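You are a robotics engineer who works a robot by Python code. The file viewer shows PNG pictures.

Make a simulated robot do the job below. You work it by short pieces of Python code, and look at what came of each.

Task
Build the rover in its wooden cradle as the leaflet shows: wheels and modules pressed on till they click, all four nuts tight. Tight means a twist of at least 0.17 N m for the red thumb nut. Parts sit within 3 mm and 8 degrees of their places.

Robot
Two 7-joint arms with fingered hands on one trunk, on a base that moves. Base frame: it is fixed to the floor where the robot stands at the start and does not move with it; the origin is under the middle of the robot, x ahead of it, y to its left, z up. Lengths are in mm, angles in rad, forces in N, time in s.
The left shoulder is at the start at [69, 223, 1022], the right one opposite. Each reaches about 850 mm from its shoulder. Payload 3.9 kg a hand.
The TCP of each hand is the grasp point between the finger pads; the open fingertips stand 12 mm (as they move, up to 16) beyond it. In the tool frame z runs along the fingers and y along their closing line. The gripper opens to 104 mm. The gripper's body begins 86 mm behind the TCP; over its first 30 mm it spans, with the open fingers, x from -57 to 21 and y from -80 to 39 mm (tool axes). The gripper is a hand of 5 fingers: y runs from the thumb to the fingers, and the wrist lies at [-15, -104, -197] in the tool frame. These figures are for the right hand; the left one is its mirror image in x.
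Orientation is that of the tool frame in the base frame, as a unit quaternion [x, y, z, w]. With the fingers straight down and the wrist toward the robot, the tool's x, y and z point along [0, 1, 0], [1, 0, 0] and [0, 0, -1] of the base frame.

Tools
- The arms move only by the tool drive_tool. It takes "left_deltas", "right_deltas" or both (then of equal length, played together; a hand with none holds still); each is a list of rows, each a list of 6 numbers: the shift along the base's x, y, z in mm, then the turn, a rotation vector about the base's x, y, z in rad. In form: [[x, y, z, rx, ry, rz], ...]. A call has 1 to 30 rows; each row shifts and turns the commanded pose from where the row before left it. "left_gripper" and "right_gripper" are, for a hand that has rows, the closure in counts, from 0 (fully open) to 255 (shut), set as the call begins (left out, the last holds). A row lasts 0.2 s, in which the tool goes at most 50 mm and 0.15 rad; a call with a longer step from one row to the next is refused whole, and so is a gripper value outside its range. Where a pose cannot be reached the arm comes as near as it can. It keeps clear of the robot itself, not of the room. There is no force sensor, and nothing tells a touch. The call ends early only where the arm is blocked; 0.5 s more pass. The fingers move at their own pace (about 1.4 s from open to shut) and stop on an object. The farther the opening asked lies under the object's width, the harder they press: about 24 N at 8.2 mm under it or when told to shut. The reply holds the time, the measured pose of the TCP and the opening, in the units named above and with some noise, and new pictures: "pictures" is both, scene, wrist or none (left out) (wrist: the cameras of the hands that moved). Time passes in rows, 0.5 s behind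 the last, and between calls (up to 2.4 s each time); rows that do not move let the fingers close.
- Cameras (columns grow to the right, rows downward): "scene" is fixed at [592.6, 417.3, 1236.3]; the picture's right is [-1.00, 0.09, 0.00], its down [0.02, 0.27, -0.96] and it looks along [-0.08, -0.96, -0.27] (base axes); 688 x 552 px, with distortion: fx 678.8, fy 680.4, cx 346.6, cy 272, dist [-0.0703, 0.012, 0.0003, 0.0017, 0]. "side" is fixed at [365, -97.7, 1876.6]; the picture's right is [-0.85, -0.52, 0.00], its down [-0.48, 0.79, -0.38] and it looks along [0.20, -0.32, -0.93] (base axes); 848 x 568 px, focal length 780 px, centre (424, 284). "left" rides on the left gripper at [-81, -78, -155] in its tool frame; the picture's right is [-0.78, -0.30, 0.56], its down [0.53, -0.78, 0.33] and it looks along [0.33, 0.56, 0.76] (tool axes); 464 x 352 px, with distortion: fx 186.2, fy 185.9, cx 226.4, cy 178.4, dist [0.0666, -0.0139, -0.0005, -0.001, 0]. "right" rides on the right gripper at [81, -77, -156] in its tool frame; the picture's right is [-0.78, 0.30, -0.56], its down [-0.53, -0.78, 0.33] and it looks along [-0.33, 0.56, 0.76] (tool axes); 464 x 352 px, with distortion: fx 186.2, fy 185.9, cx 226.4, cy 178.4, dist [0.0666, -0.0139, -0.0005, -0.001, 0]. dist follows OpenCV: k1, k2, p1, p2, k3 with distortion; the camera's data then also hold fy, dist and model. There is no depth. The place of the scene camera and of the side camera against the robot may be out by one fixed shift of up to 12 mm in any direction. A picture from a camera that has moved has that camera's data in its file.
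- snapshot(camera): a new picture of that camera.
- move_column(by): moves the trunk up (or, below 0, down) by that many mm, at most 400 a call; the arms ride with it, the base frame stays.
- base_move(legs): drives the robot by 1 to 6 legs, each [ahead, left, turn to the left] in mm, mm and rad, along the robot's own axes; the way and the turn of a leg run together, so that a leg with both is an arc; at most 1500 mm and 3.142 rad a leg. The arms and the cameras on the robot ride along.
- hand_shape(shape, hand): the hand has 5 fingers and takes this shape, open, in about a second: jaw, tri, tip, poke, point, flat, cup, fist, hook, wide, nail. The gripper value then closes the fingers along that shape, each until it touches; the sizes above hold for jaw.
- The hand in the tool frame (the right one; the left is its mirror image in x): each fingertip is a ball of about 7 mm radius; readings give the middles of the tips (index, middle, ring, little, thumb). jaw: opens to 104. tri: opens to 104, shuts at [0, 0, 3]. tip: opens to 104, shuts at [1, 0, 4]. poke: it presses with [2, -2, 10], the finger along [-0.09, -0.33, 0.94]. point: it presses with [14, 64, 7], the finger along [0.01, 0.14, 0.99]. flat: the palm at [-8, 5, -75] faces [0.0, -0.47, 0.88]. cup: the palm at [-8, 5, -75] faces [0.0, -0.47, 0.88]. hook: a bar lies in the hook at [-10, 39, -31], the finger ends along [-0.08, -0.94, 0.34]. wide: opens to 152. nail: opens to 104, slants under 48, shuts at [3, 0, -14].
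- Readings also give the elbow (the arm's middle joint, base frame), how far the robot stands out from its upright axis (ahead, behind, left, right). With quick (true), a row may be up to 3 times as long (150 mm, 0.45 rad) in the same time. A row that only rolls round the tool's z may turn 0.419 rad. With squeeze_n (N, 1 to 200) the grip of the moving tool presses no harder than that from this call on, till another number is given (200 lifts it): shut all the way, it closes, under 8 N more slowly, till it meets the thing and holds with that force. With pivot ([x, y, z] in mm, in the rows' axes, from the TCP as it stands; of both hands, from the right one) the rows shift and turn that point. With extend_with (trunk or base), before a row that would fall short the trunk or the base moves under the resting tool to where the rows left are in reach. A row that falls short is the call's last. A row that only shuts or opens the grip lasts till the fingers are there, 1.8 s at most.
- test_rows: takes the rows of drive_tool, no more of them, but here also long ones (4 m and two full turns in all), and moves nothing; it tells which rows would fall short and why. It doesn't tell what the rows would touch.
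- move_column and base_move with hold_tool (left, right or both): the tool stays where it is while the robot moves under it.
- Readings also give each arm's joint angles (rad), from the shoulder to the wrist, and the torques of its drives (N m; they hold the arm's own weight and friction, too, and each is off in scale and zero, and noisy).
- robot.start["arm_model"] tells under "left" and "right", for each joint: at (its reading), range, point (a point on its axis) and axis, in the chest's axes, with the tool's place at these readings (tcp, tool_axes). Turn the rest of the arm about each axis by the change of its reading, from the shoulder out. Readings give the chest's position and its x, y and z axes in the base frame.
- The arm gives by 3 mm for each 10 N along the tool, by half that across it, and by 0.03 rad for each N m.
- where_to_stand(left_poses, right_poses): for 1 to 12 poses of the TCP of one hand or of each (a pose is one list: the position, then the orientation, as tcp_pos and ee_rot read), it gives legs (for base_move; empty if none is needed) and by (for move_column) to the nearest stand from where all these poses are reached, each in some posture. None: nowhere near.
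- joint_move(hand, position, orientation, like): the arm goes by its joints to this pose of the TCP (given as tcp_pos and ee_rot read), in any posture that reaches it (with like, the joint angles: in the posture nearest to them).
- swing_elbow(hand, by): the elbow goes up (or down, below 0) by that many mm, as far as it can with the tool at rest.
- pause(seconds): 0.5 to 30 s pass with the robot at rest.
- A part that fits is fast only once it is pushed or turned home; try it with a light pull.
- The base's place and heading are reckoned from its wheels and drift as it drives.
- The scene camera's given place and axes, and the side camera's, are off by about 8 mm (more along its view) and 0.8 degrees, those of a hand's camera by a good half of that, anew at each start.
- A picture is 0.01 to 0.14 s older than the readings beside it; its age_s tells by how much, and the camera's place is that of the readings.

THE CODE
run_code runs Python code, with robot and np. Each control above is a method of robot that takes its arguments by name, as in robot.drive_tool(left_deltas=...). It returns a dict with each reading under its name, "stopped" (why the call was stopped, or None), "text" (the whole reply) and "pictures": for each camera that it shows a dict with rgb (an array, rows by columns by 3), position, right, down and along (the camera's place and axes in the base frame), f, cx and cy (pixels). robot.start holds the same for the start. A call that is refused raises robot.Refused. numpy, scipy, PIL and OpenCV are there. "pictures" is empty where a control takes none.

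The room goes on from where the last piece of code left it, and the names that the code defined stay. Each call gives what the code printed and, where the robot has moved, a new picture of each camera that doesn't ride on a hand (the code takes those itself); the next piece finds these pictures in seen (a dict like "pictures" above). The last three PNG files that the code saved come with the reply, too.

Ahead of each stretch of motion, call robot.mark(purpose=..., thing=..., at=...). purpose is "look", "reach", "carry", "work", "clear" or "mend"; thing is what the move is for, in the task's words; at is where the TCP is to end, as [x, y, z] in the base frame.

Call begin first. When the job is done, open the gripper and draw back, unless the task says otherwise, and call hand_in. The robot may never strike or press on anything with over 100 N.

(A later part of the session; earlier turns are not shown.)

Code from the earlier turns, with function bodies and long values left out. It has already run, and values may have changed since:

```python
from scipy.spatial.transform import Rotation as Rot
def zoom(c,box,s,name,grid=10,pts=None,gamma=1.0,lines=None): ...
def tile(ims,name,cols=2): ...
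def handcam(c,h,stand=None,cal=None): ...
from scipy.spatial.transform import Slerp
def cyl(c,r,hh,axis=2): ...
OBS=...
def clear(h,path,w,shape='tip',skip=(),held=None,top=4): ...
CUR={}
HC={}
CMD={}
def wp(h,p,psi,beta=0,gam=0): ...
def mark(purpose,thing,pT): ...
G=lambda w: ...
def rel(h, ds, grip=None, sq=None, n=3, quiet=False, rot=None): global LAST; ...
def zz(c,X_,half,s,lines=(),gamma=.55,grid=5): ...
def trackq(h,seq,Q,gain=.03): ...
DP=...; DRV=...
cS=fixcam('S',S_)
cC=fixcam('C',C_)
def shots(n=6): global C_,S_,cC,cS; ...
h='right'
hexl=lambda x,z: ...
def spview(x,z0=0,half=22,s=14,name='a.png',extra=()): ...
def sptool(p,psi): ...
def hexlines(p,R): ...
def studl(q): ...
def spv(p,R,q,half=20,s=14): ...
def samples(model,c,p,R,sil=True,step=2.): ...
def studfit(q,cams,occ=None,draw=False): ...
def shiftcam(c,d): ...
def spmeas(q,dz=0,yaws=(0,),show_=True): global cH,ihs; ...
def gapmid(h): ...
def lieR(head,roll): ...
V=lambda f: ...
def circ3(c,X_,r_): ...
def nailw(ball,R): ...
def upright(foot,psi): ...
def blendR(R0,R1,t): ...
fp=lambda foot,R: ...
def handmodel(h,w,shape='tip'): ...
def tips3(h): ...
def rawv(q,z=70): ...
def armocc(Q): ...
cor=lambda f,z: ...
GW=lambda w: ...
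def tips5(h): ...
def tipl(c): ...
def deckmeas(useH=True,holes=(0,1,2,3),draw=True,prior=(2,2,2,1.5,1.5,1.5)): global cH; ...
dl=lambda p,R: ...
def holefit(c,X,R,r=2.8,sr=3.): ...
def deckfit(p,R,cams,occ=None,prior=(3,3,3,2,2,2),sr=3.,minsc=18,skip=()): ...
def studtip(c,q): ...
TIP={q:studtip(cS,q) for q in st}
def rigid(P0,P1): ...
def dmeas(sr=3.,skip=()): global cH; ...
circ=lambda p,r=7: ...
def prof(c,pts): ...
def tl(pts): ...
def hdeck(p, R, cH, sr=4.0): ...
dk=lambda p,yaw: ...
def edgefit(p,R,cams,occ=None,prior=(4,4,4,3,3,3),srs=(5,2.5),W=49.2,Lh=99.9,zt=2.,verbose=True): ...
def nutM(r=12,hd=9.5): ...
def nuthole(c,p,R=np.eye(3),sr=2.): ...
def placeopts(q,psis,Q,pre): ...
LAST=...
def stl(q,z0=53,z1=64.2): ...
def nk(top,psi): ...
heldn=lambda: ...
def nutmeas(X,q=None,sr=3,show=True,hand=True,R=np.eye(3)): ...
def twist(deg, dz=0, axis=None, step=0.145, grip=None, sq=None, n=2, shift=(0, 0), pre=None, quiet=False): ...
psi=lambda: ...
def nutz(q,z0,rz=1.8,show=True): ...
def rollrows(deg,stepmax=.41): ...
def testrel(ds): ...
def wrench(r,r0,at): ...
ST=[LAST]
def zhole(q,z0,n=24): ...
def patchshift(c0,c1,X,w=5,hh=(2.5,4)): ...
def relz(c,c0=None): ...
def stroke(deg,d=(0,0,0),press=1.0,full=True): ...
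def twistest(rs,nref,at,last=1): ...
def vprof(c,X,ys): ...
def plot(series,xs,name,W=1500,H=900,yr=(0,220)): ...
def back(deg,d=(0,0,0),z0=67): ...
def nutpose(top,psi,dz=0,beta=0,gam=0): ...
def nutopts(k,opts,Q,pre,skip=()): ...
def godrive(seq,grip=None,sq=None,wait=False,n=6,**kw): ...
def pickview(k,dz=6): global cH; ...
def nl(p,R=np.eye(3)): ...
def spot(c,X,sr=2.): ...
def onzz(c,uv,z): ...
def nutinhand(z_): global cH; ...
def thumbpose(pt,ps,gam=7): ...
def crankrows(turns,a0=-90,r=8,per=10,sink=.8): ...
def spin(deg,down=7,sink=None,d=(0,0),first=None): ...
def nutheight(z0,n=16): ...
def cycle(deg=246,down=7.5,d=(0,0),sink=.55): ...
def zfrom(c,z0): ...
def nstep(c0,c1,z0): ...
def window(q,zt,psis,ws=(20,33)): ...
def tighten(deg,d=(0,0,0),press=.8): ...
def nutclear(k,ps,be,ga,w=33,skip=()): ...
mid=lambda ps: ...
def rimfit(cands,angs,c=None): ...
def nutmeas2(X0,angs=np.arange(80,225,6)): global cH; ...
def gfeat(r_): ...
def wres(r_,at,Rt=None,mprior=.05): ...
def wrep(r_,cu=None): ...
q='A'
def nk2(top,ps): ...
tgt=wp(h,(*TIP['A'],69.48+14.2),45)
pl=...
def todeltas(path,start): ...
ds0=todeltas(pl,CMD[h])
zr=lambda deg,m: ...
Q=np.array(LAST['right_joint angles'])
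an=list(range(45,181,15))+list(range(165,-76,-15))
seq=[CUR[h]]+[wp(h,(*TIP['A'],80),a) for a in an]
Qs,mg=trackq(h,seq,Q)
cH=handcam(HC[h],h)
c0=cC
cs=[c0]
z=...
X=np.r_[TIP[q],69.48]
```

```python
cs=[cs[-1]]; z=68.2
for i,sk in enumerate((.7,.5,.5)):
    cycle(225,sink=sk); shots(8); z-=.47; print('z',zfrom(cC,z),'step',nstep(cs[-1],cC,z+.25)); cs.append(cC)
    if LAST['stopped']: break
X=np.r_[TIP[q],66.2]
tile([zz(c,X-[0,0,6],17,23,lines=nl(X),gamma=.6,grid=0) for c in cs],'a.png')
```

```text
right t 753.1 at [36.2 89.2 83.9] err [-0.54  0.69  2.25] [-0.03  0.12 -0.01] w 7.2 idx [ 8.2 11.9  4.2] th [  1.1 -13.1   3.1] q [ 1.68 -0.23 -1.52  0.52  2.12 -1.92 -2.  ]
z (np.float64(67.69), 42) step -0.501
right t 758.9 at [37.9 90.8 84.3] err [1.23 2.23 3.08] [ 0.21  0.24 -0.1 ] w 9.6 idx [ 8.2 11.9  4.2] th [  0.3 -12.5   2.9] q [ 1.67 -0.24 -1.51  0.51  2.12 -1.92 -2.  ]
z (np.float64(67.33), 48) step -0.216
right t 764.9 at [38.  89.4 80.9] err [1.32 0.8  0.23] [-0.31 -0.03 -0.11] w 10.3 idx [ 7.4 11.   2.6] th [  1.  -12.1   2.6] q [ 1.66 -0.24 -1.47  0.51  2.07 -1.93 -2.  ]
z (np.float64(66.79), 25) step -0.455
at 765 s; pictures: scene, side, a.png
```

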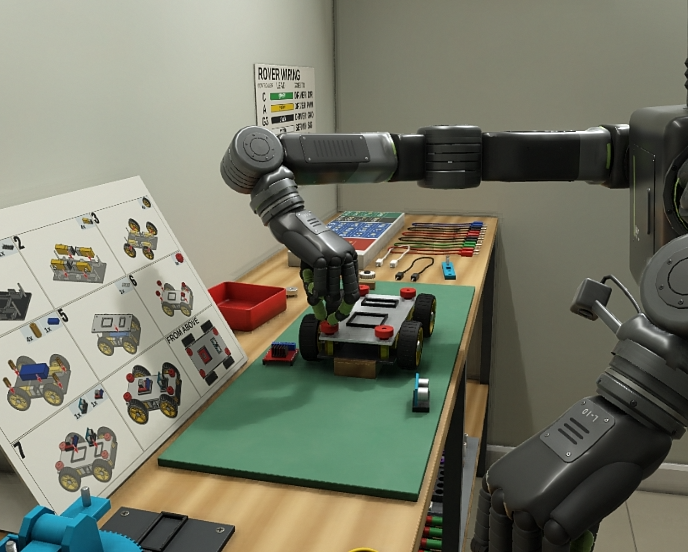

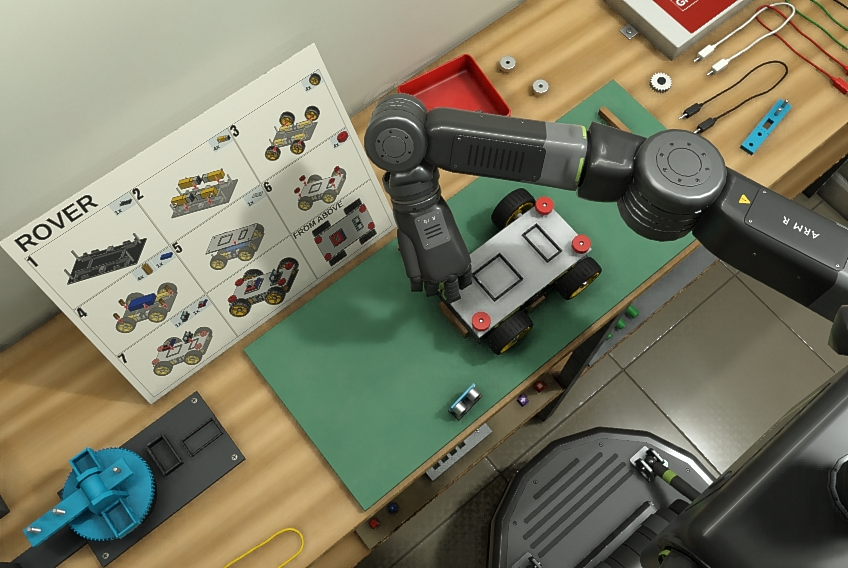

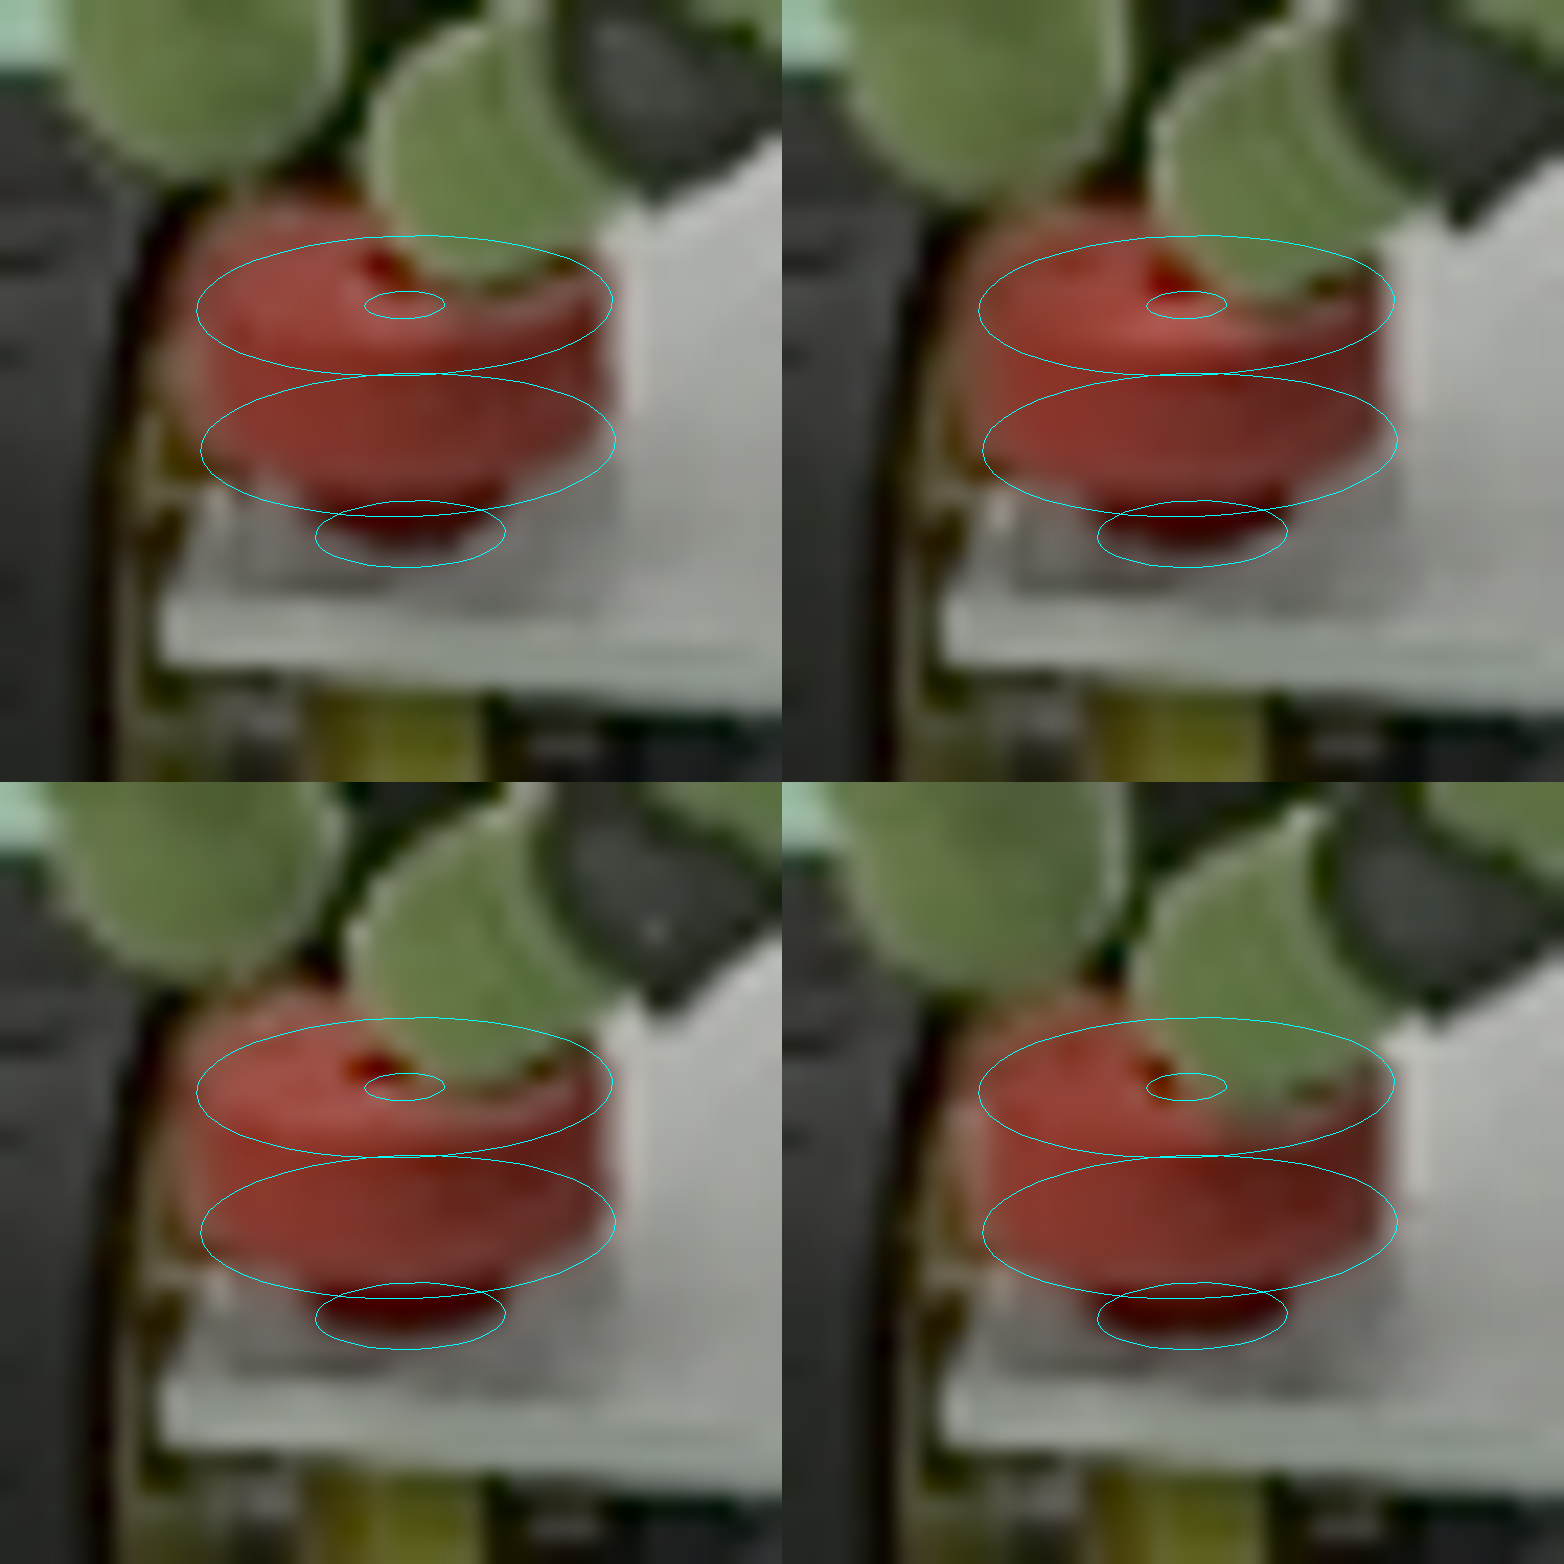

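```python
cycle(225,sink=.4); shots(8); print('step',nstep(cs[-1],cC,66.6)); cs.append(cC)
window('A',66.5,[125,120,115,110,100,70,50,45,40,35,30])
r=rel(h,[(0,0,-7.9)]+rollrows(-225)+[(0,0,7.5)],n=1)
shots(8); print(zfrom(cC,66.2))
X=np.r_[TIP[q],66.2]
tile([zz(c,X-[0,0,6],17,23,lines=nl(X),gamma=.6,grid=0) for c in (cs[-1],cC)],'a.png')
```

```text
right t 770.6 at [37.3 89.4 80.9] err [0.58 0.89 0.57] [-0.03  0.14  0.04] w 8.3 idx [ 9.6 12.5  4. ] th [  0.2 -11.7   3.1] q [ 1.66 -0.24 -1.47  0.5   2.07 -1.93 -2.  ]
step -0.272
[(125, -0.9, -4.2), (120, 0.1, -2.6), (115, 1.4, -1.1), (110, 2.8, 0.8), (100, 5.9, 4.8), (70, 8.7, 5.0), (50, 3.9, 7.9), (45, 2.6, 6.3), (40, 1.4, 4.6), (35, 0.2, 3.0), (30, -1.0, 1.3)]
right t 773.9 at [36.9 89.7 82.5] err [0.21 1.17 2.59] [-0.21 -0.06  0.14] w 8.3 idx [ 8.5 11.6  4. ] th [  0.5 -12.6   2.6] q [ 1.81 -0.22 -1.71  1.21  1.36 -1.96  2.4 ]
(np.float64(67.39), -4)
at 774 s; pictures: scene, side, a.png
```

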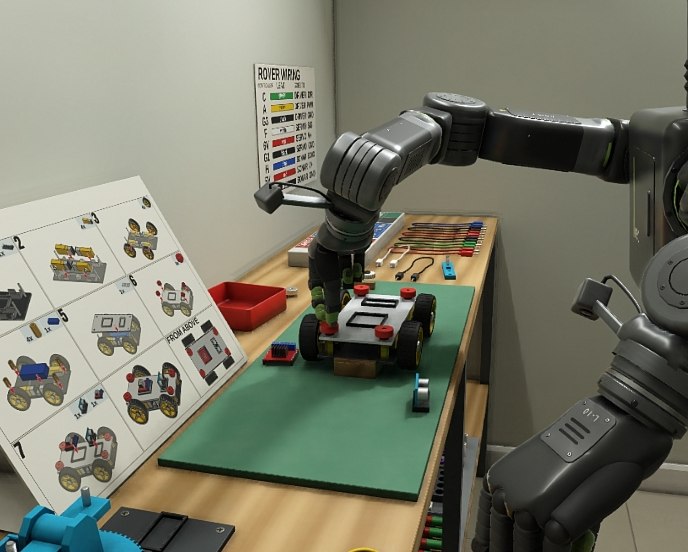

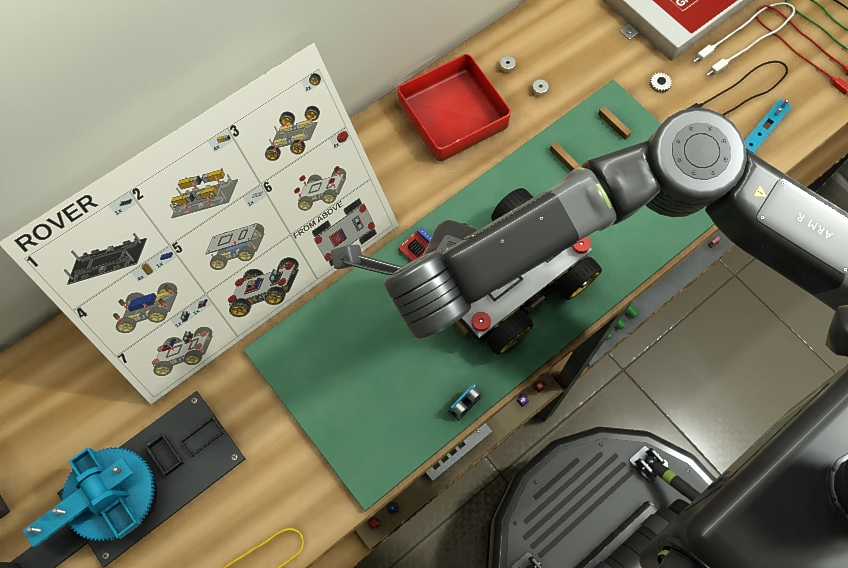

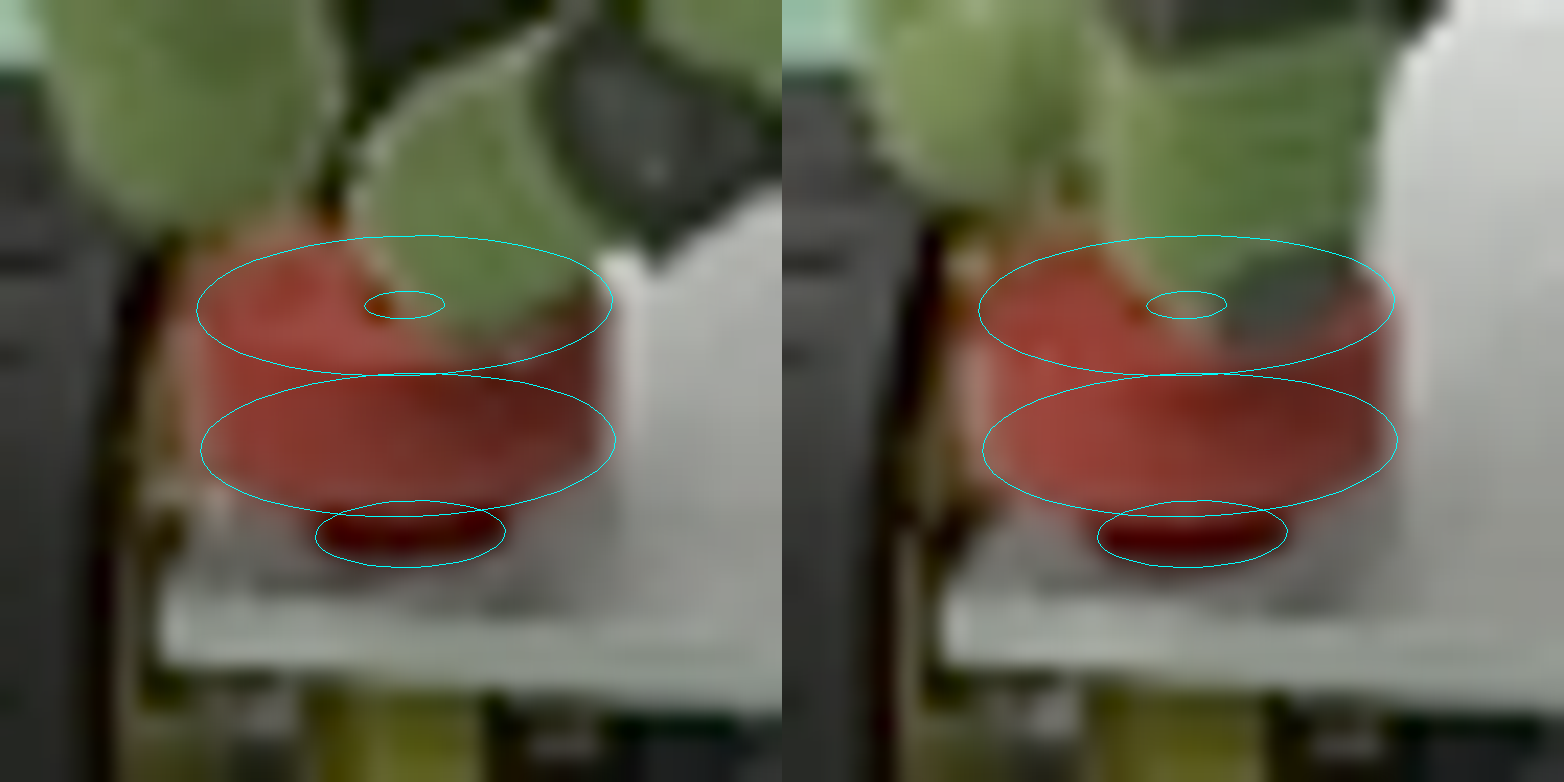

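```python
r=rel(h,rollrows(170),grip=G(32),sq=200,n=4)
shots(8); cH=handcam(HC[h],h); X=np.r_[TIP[q],66.2]; print(psi(),CMD[h][0])
uv,s=nuthole(cH,X,sr=3); print('hand cam',(onzz(cH,uv,66.2)-X).round(1),s)
tile([zz(cS,X,26,15,lines=tipl(cS)+nl(X),gamma=.7,grid=0),zz(cC,X+[0,0,5],26,15,lines=tipl(cC)+nl(X),gamma=.7,grid=0),zz(cH,X,39,10,lines=tipl(cH)+nl(X),gamma=.7,grid=0)],'a.png')
```

```text
right t 776.4 at [35.6 89.3 83. ] err [-1.05  0.78  3.08] [0.03 0.01 0.26] w 30.3 idx [ 8.1 22.6  3.9] th [  0.  -24.    3.2] q [ 1.59  0.18 -1.4   1.24  1.96 -1.29 -0.91]
110.2613477445581 [36.7  88.55 79.88]
hand cam [ 0.6  0.8 -0. ] 13.456041881961625
at 776 s; pictures: scene, side, a.png
```

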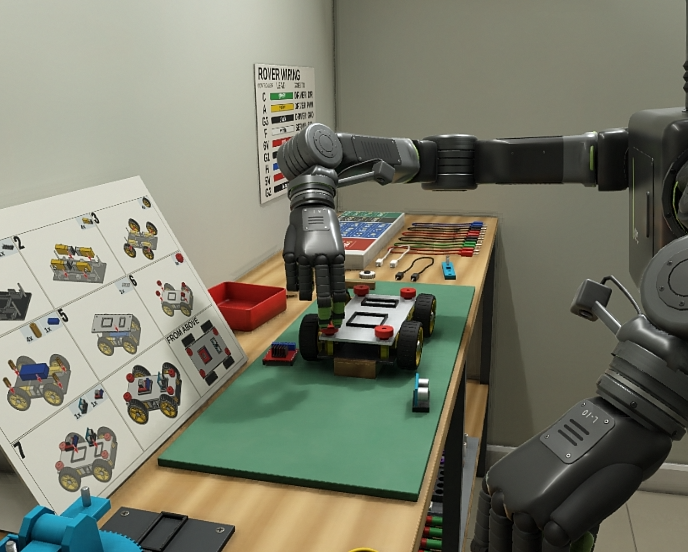

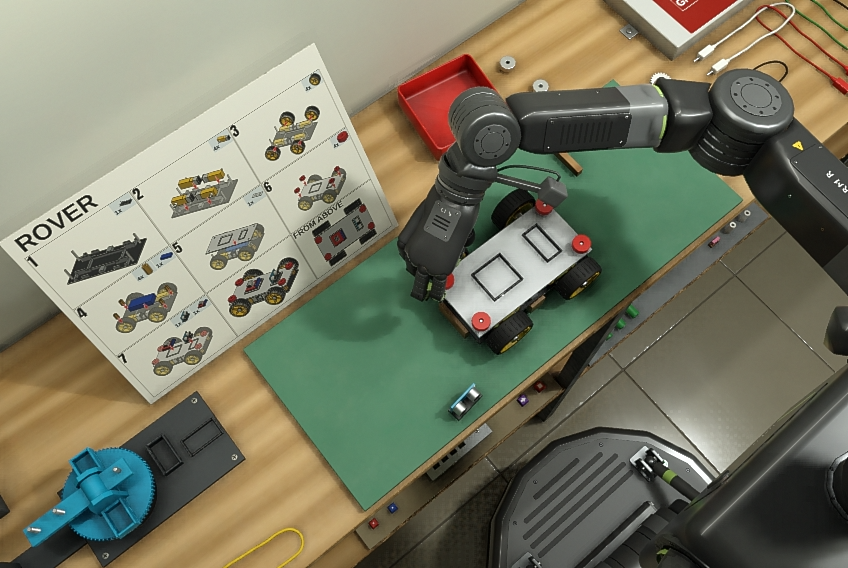

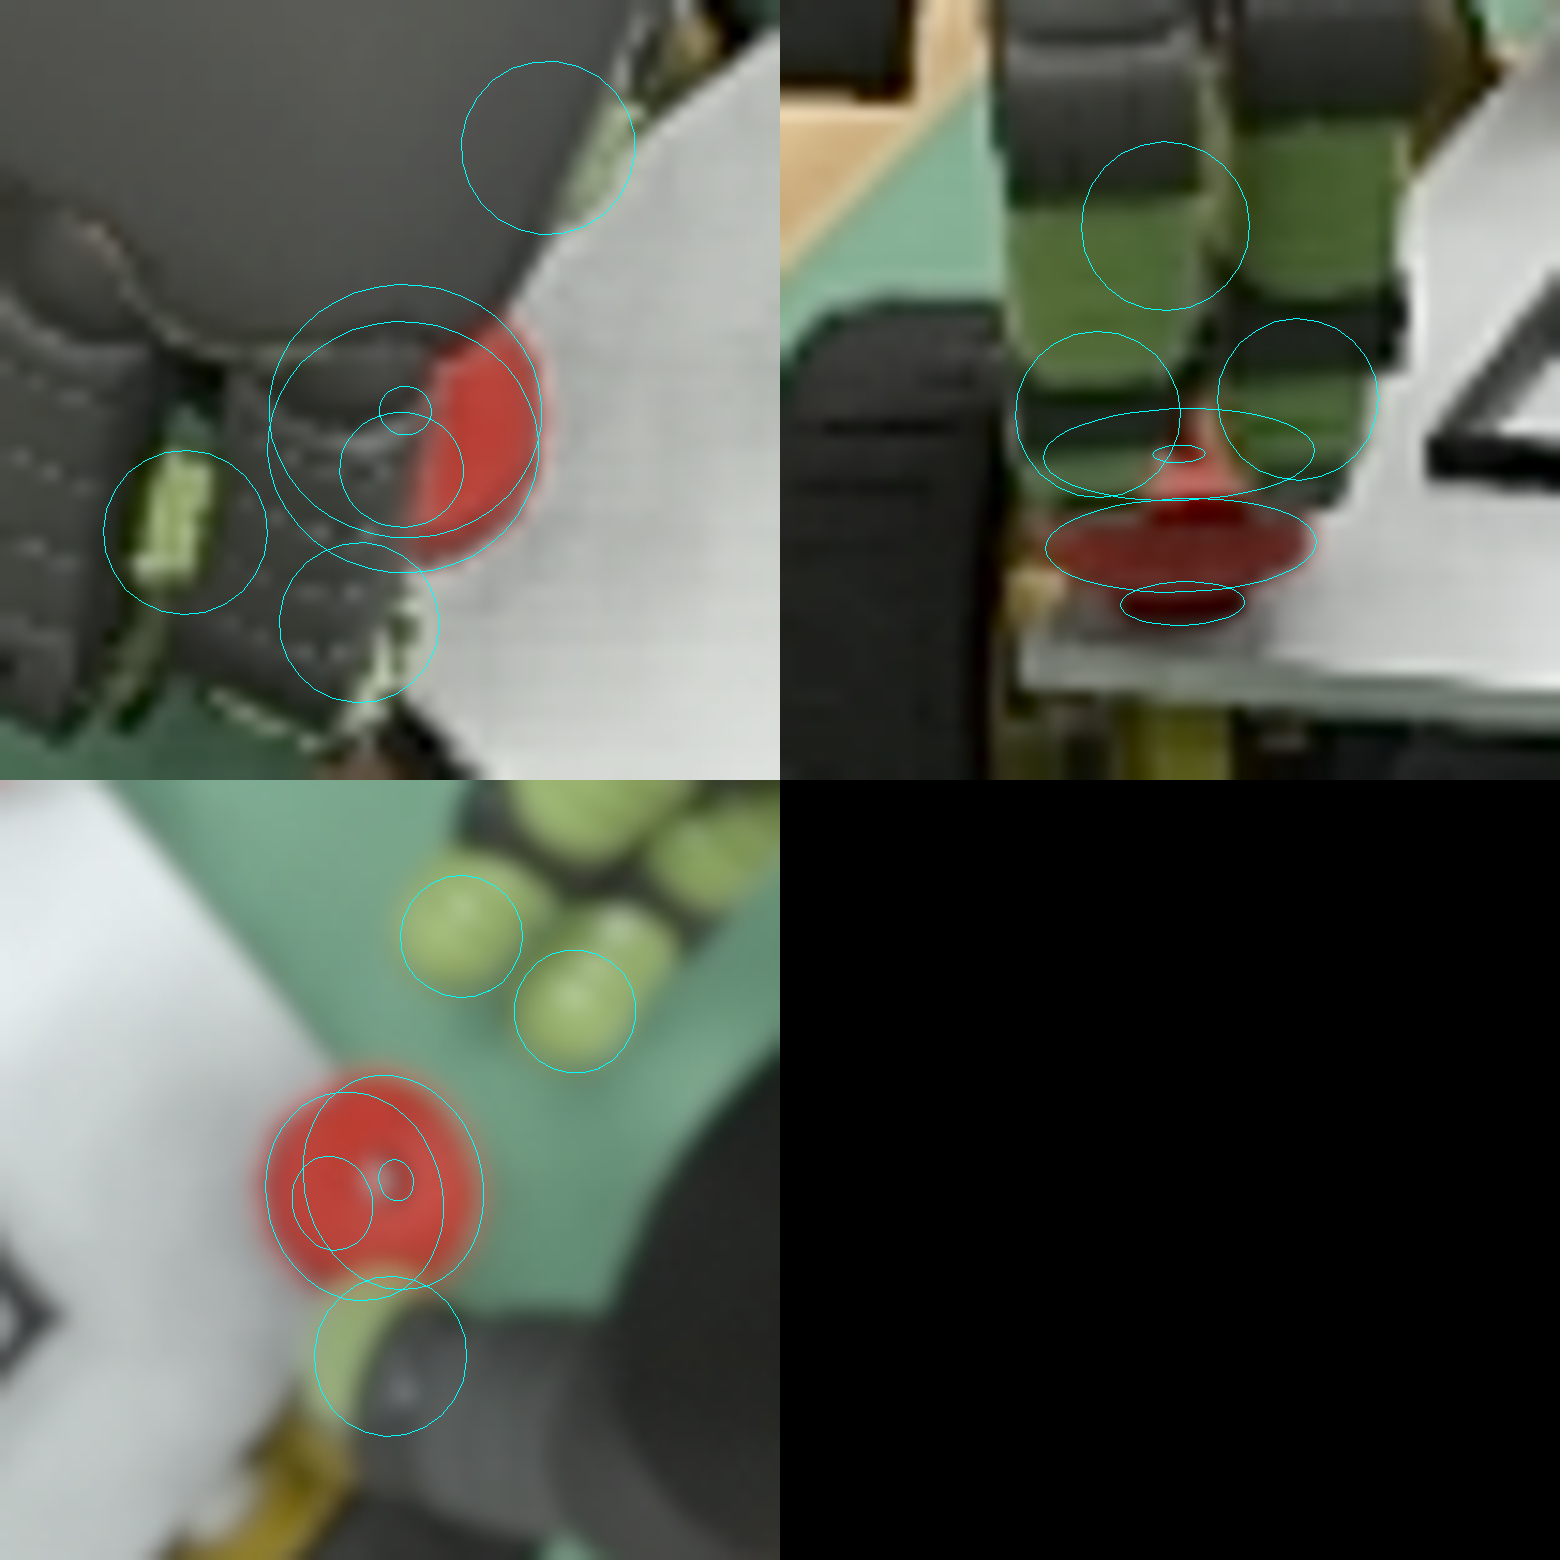

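```python
OBS['nA']=cyl((*TIP['A'],59.3),12.2,7)
r=rel(h,[(.6,0,-8.5),(0,0,-6.1)],n=2)
print(tighten(70)); wrep(ST[-1]); wrep(LAST)
```

```text
right t 777.9 at [37.5 90.6 69. ] err [0.21 2.02 3.69] [-0.06 -0.07  0.08] w 30.3 idx [ 8.1 22.6  3.9] th [  0.  -24.    3.2] q [ 1.57  0.18 -1.4   1.24  1.94 -1.27 -0.92]
t 780.9 psi 39.9 [37.2 90.3 67.9] ez [ 0.31 -0.03 -0.11] tips [[9.7, 11.3, 4.6], [-9.7, 12.0, 4.3], [-2.5, -17.1, 2.0]] [-64.9 -69.7] tq [13.21, -0.29, 6.21, 0.88, -0.22, 0.37, 0.04] w 16.8 11.7
F [-1.4  0.8 -1.1] cw twist 0.073
dif 2.5 psi 40.0
(np.float64(0.07344168072368783), np.float64(2.5))
   model: Ftool [ 1.5 -1.   0.4] twist 0.086 chi2 5.4
   model: Ftool [-0.1 -0.4 -0.5] twist -0.016 chi2 1.0
at 782 s; pictures: scene, side
```

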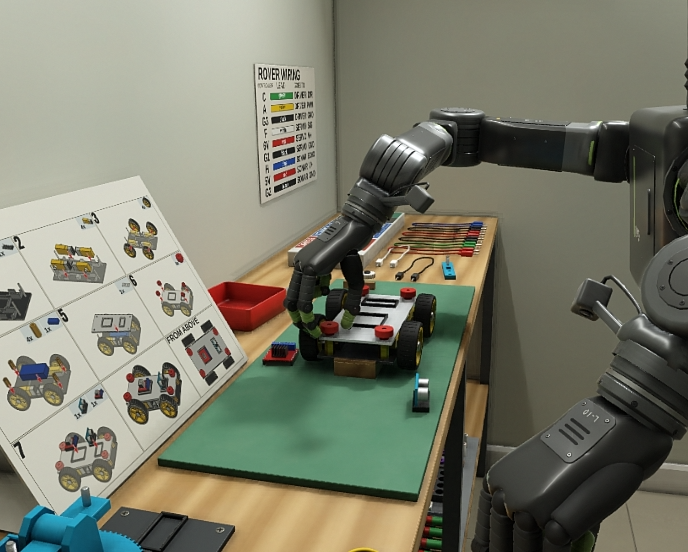

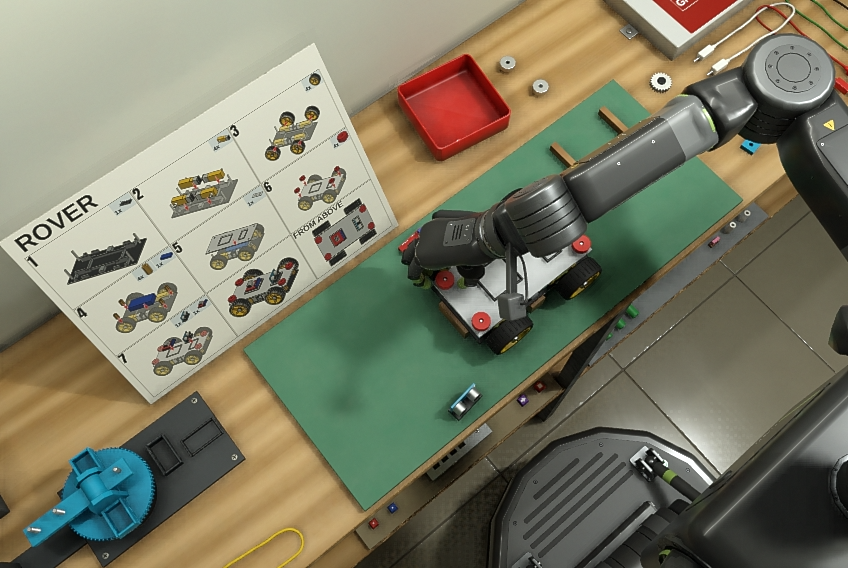

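```python
r=rel(h,[(0,0,.3)]+rollrows(69,.41),n=1,quiet=True); print(psi(),CUR[h][0])
print(tighten(70)); wrep(ST[-1]); wrep(LAST)
shots(6); cH=handcam(HC[h],h); X=np.r_[TIP[q],66.2]
tile([zz(cS,X,26,15,lines=tipl(cS)+nl(X),gamma=.7,grid=0),zz(cC,X+[0,0,-3],26,15,lines=tipl(cC)+nl(X),gamma=.7,grid=0)],'a.png')
```

```text
108.97890240844589 [38.38 89.49 66.71]
t 787.7 psi 38.9 [38.1 89.2 67. ] ez [ 0.04 -0.21 -0.05] tips [[9.1, 11.3, 2.9], [-8.8, 13.5, 2.7], [-3.9, -16.7, 2.2]] [-65.9 -70. ] tq [13.71, 0.49, 5.94, -0.52, -0.32, 0.15, -0.06] w 18.1 14.0
F [-0.3 -0.2 -1.4] cw twist 0.035
dif 4.0 psi 39.0
(np.float64(0.0354963193215571), np.float64(4.049999999999999))
   model: Ftool [ 0.1 -1.1  0.4] twist 0.015 chi2 5.6
   model: Ftool [-0.  -0.6 -0.7] twist -0.016 chi2 0.8
at 789 s; pictures: scene, side, a.png
```

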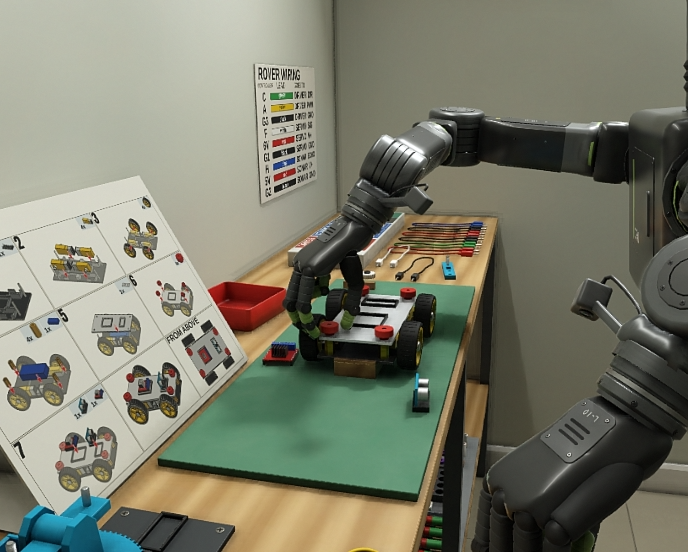

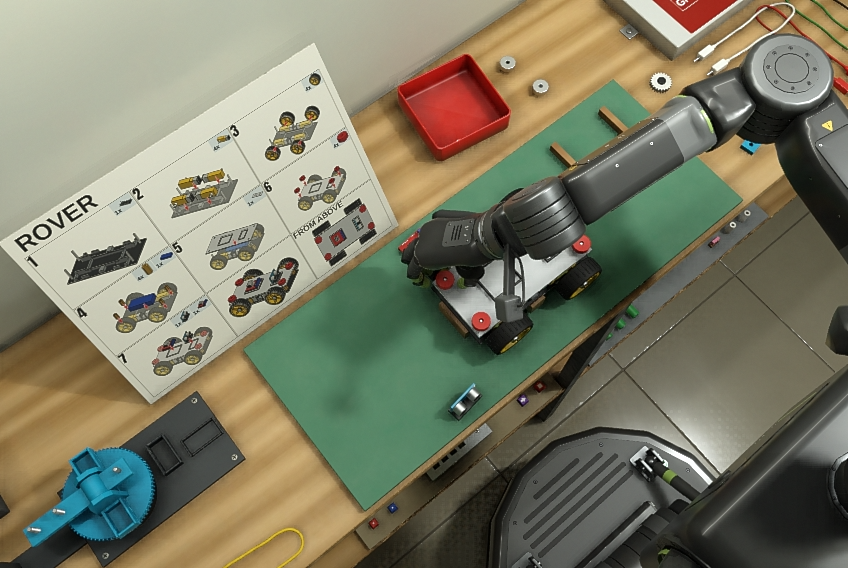

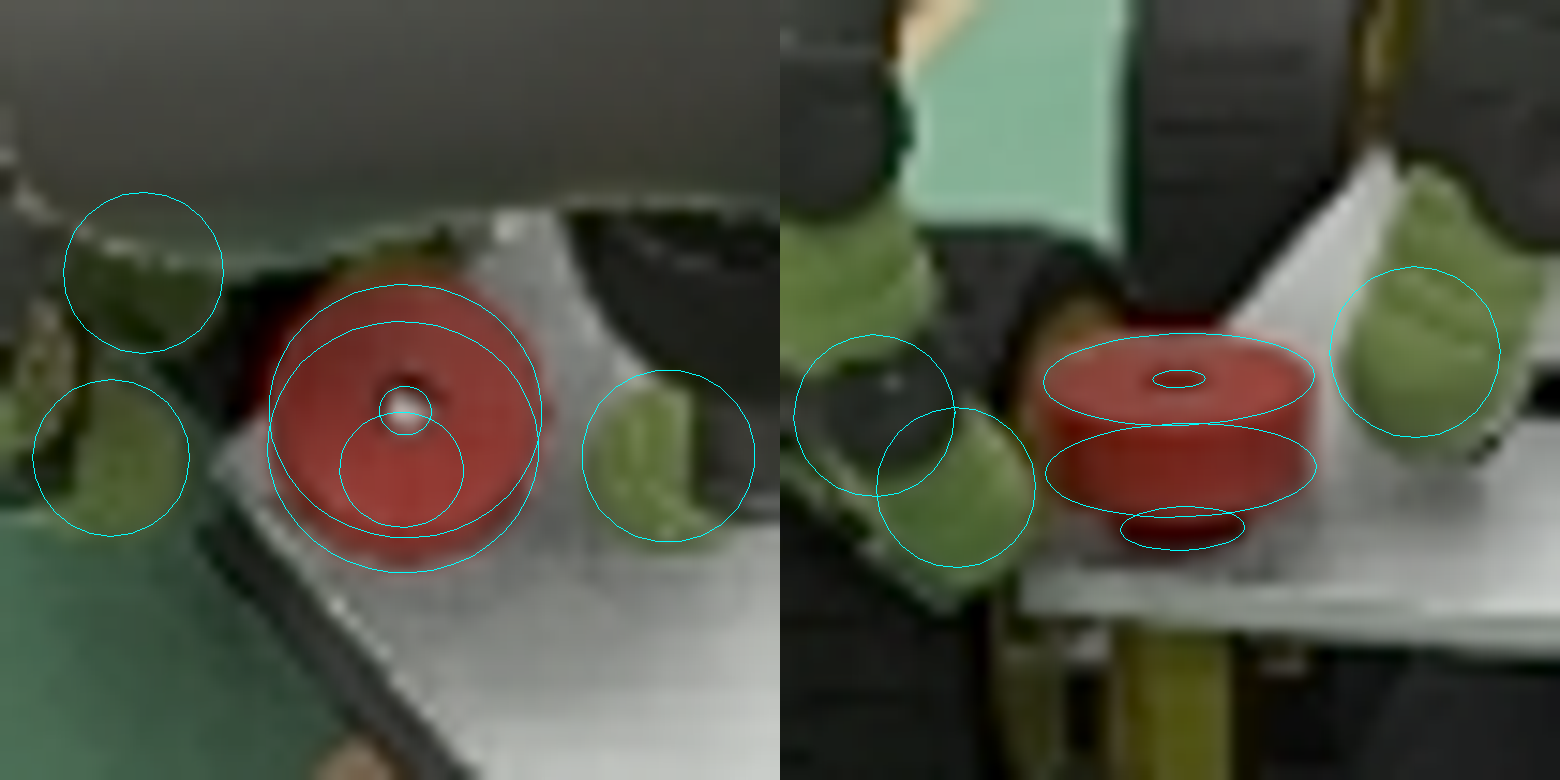

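```python
r=rel(h,[(0,0,1.2)]+rollrows(70,.41),n=1,quiet=True); print(psi(),CUR[h][0])
print(tighten(70)); wrep(ST[-1]); wrep(LAST)
```

```text
109.0002408367381 [38.79 90.23 67.32]
t 794.1 psi 39.5 [37.  90.  66.4] ez [ 0.16 -0.3   0.48] tips [[10.3, 10.1, 2.7], [-10.4, 13.4, 3.0], [-5.4, -16.4, 1.2]] [-66.4 -69.3] tq [14.75, 2.23, 6.39, -2.68, -1.16, -0.01, 0.03] w 17.3 12.4
F [ 3.8 -0.6 -0.2] cw twist 0.275
dif 5.4 psi 39.1
(np.float64(0.2745467101473557), np.float64(5.3500000000000005))
   model: Ftool [-2.8  2.2 -0.3] twist 0.214 chi2 10.2
   model: Ftool [ 0.2 -0.3 -0.3] twist -0.040 chi2 0.8
at 796 s; pictures: scene, side
```

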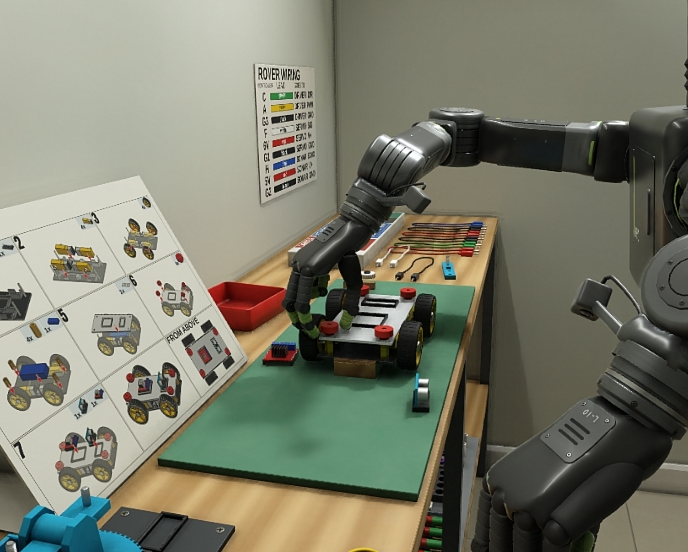

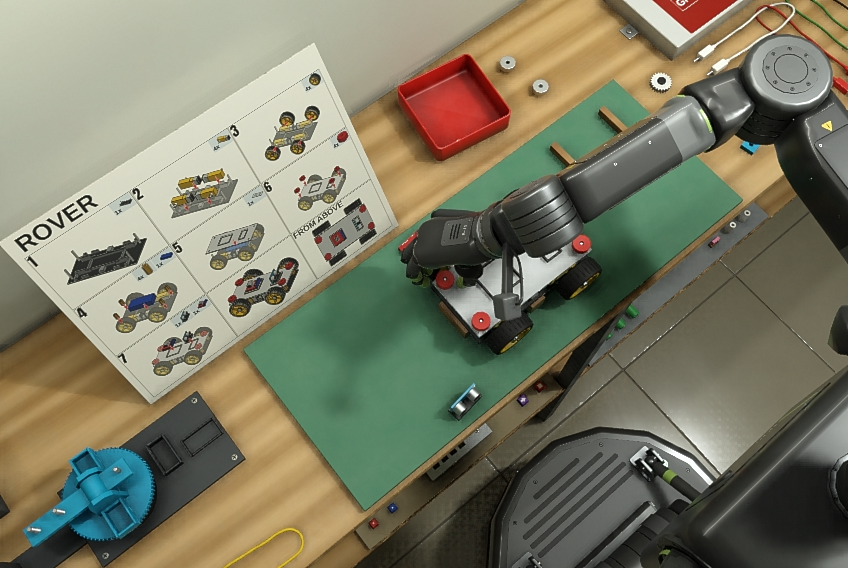

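```python
r=rel(h,[(0,0,.8)]+rollrows(68,.41),n=1,quiet=True); print(psi(),CUR[h][0])
print(tighten(66)); wrep(ST[-1]); wrep(LAST)
```

```text
107.16739013196677 [39.34 90.67 67.42]
t 800.9 psi 41.2 [40.8 89.3 66.6] ez [ 0.41 -0.27  0.17] tips [[9.2, 11.3, 3.3], [-7.6, 8.7, 1.6], [-11.2, -13.3, 0.4]] [-66.2 -71.2] tq [14.23, -0.83, 6.53, 1.91, 0.17, 0.46, 0.16] w 15.4 11.5
F [-3.9  0.4  1.2] cw twist 0.185
dif 12.0 psi 41.2
(np.float64(0.18490806646038732), np.float64(12.0))
   model: Ftool [ 2.9 -2.9 -1. ] twist 0.175 chi2 10.4
   model: Ftool [-0.  -0.4 -0.4] twist -0.046 chi2 4.1
at 802 s; pictures: scene, side
```

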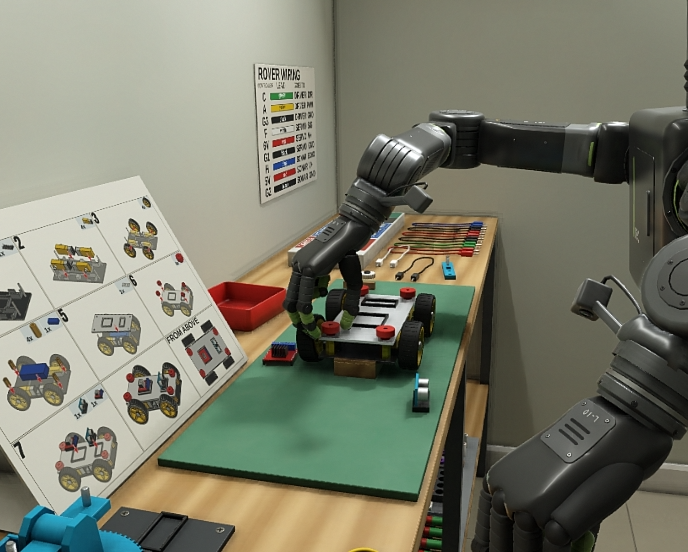

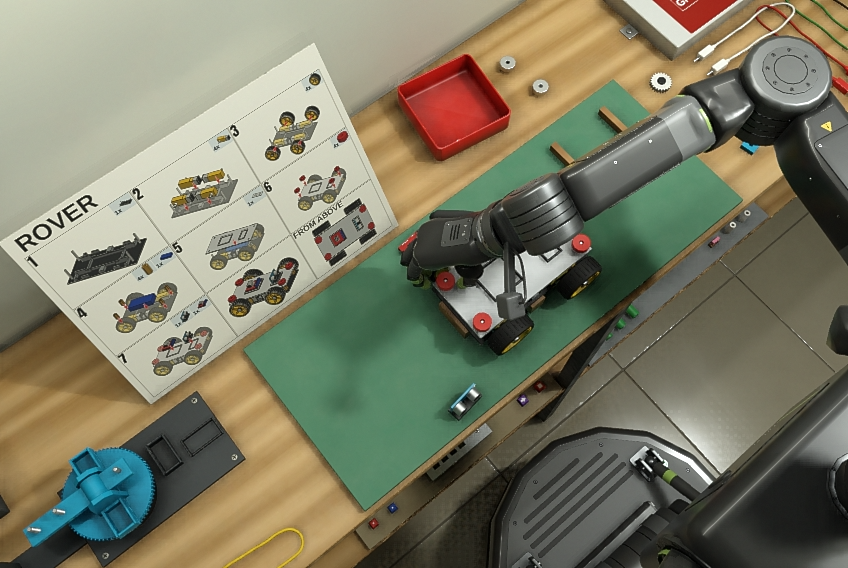

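```python
print(DRV,DP if 'DP' in globals() else None)
for k in ('drv','drvt','drvh','son','sonb','deckf','leaflet','Wfl'): print(k,OBS[k])
shots(24)
a=zoom(cS,(140,315,225,385),9,None,grid=0,gamma=.8); b=zoom(cS,(300,190,385,275),9,None,grid=0,gamma=.8); c_=zoom(cS,(220,250,310,325),9,None,grid=0,gamma=.8); d_=zoom(cC,(160,310,250,395),9,None,grid=0,gamma=.8)
tile([a,b,c_,d_],'a.png')
```

```text
[['b', array([-21. , -20.7,   0. ]), array([21. , 20.7,  8.9])], ['b', array([-17.5, -21. ,   8.9]), array([ 17.5, -13. ,  18.8])], ['b', array([-10.4,  -1.2,   8.9]), array([10.4, 13.2, 22.2])]] (array([115.58,  69.46,   0.  ]), array([[ 0.99, -0.11,  0.  ],
       [ 0.11,  0.99,  0.  ],
       [ 0.  ,  0.  ,  1.  ]]))
drv ('b', array([115.58,  69.46,   4.8 ]), array([21.7, 21.7,  4.8]), array([[ 0.99, -0.11,  0.  ],
       [ 0.11,  0.99,  0.  ],
       [ 0.  ,  0.  ,  1.  ]]))
drvt ('b', array([117.53,  52.57,  14.  ]), array([17.7,  4.2,  5. ]), array([[ 0.99, -0.11,  0.  ],
       [ 0.11,  0.99,  0.  ],
       [ 0.  ,  0.  ,  1.  ]]))
drvh ('b', array([114.89,  75.42,  16.  ]), array([10.5,  7.5,  6.5]), array([[ 0.99, -0.11,  0.  ],
       [ 0.11,  0.99,  0.  ],
       [ 0.  ,  0.  ,  1.  ]]))
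son ('b', array([-98., 163.,  13.]), array([ 8., 23., 13.]), array([[ 1.  , -0.03,  0.  ],
       [ 0.03,  1.  ,  0.  ],
       [ 0.  ,  0.  ,  1.  ]]))
sonb ('b', array([-90.5, 163. ,  14. ]), array([ 1.3, 23. , 14.3]), array([[ 1.  , -0.03,  0.  ],
       [ 0.03,  1.  ,  0.  ],
       [ 0.  ,  0.  ,  1.  ]]))
deckf ('b', array([-1.37, -3.76, 54.7 ]), array([27. , 60. ,  2.5]), array([[ 1.  , -0.01,  0.  ],
       [ 0.01,  1.  ,  0.  ],
       [ 0.  ,  0.  ,  1.  ]]))
leaflet ('b', array([240., 276., 124.]), array([153., 210.,   2.]), array([[ 0.5 , -0.  , -0.87],
       [ 0.  ,  1.  , -0.  ],
       [ 0.87,  0.  ,  0.5 ]]))
Wfl ('c', array([66.6, 61.7, 35.5]), 32.5, 13, 0)
at 802 s; pictures: a.png
```

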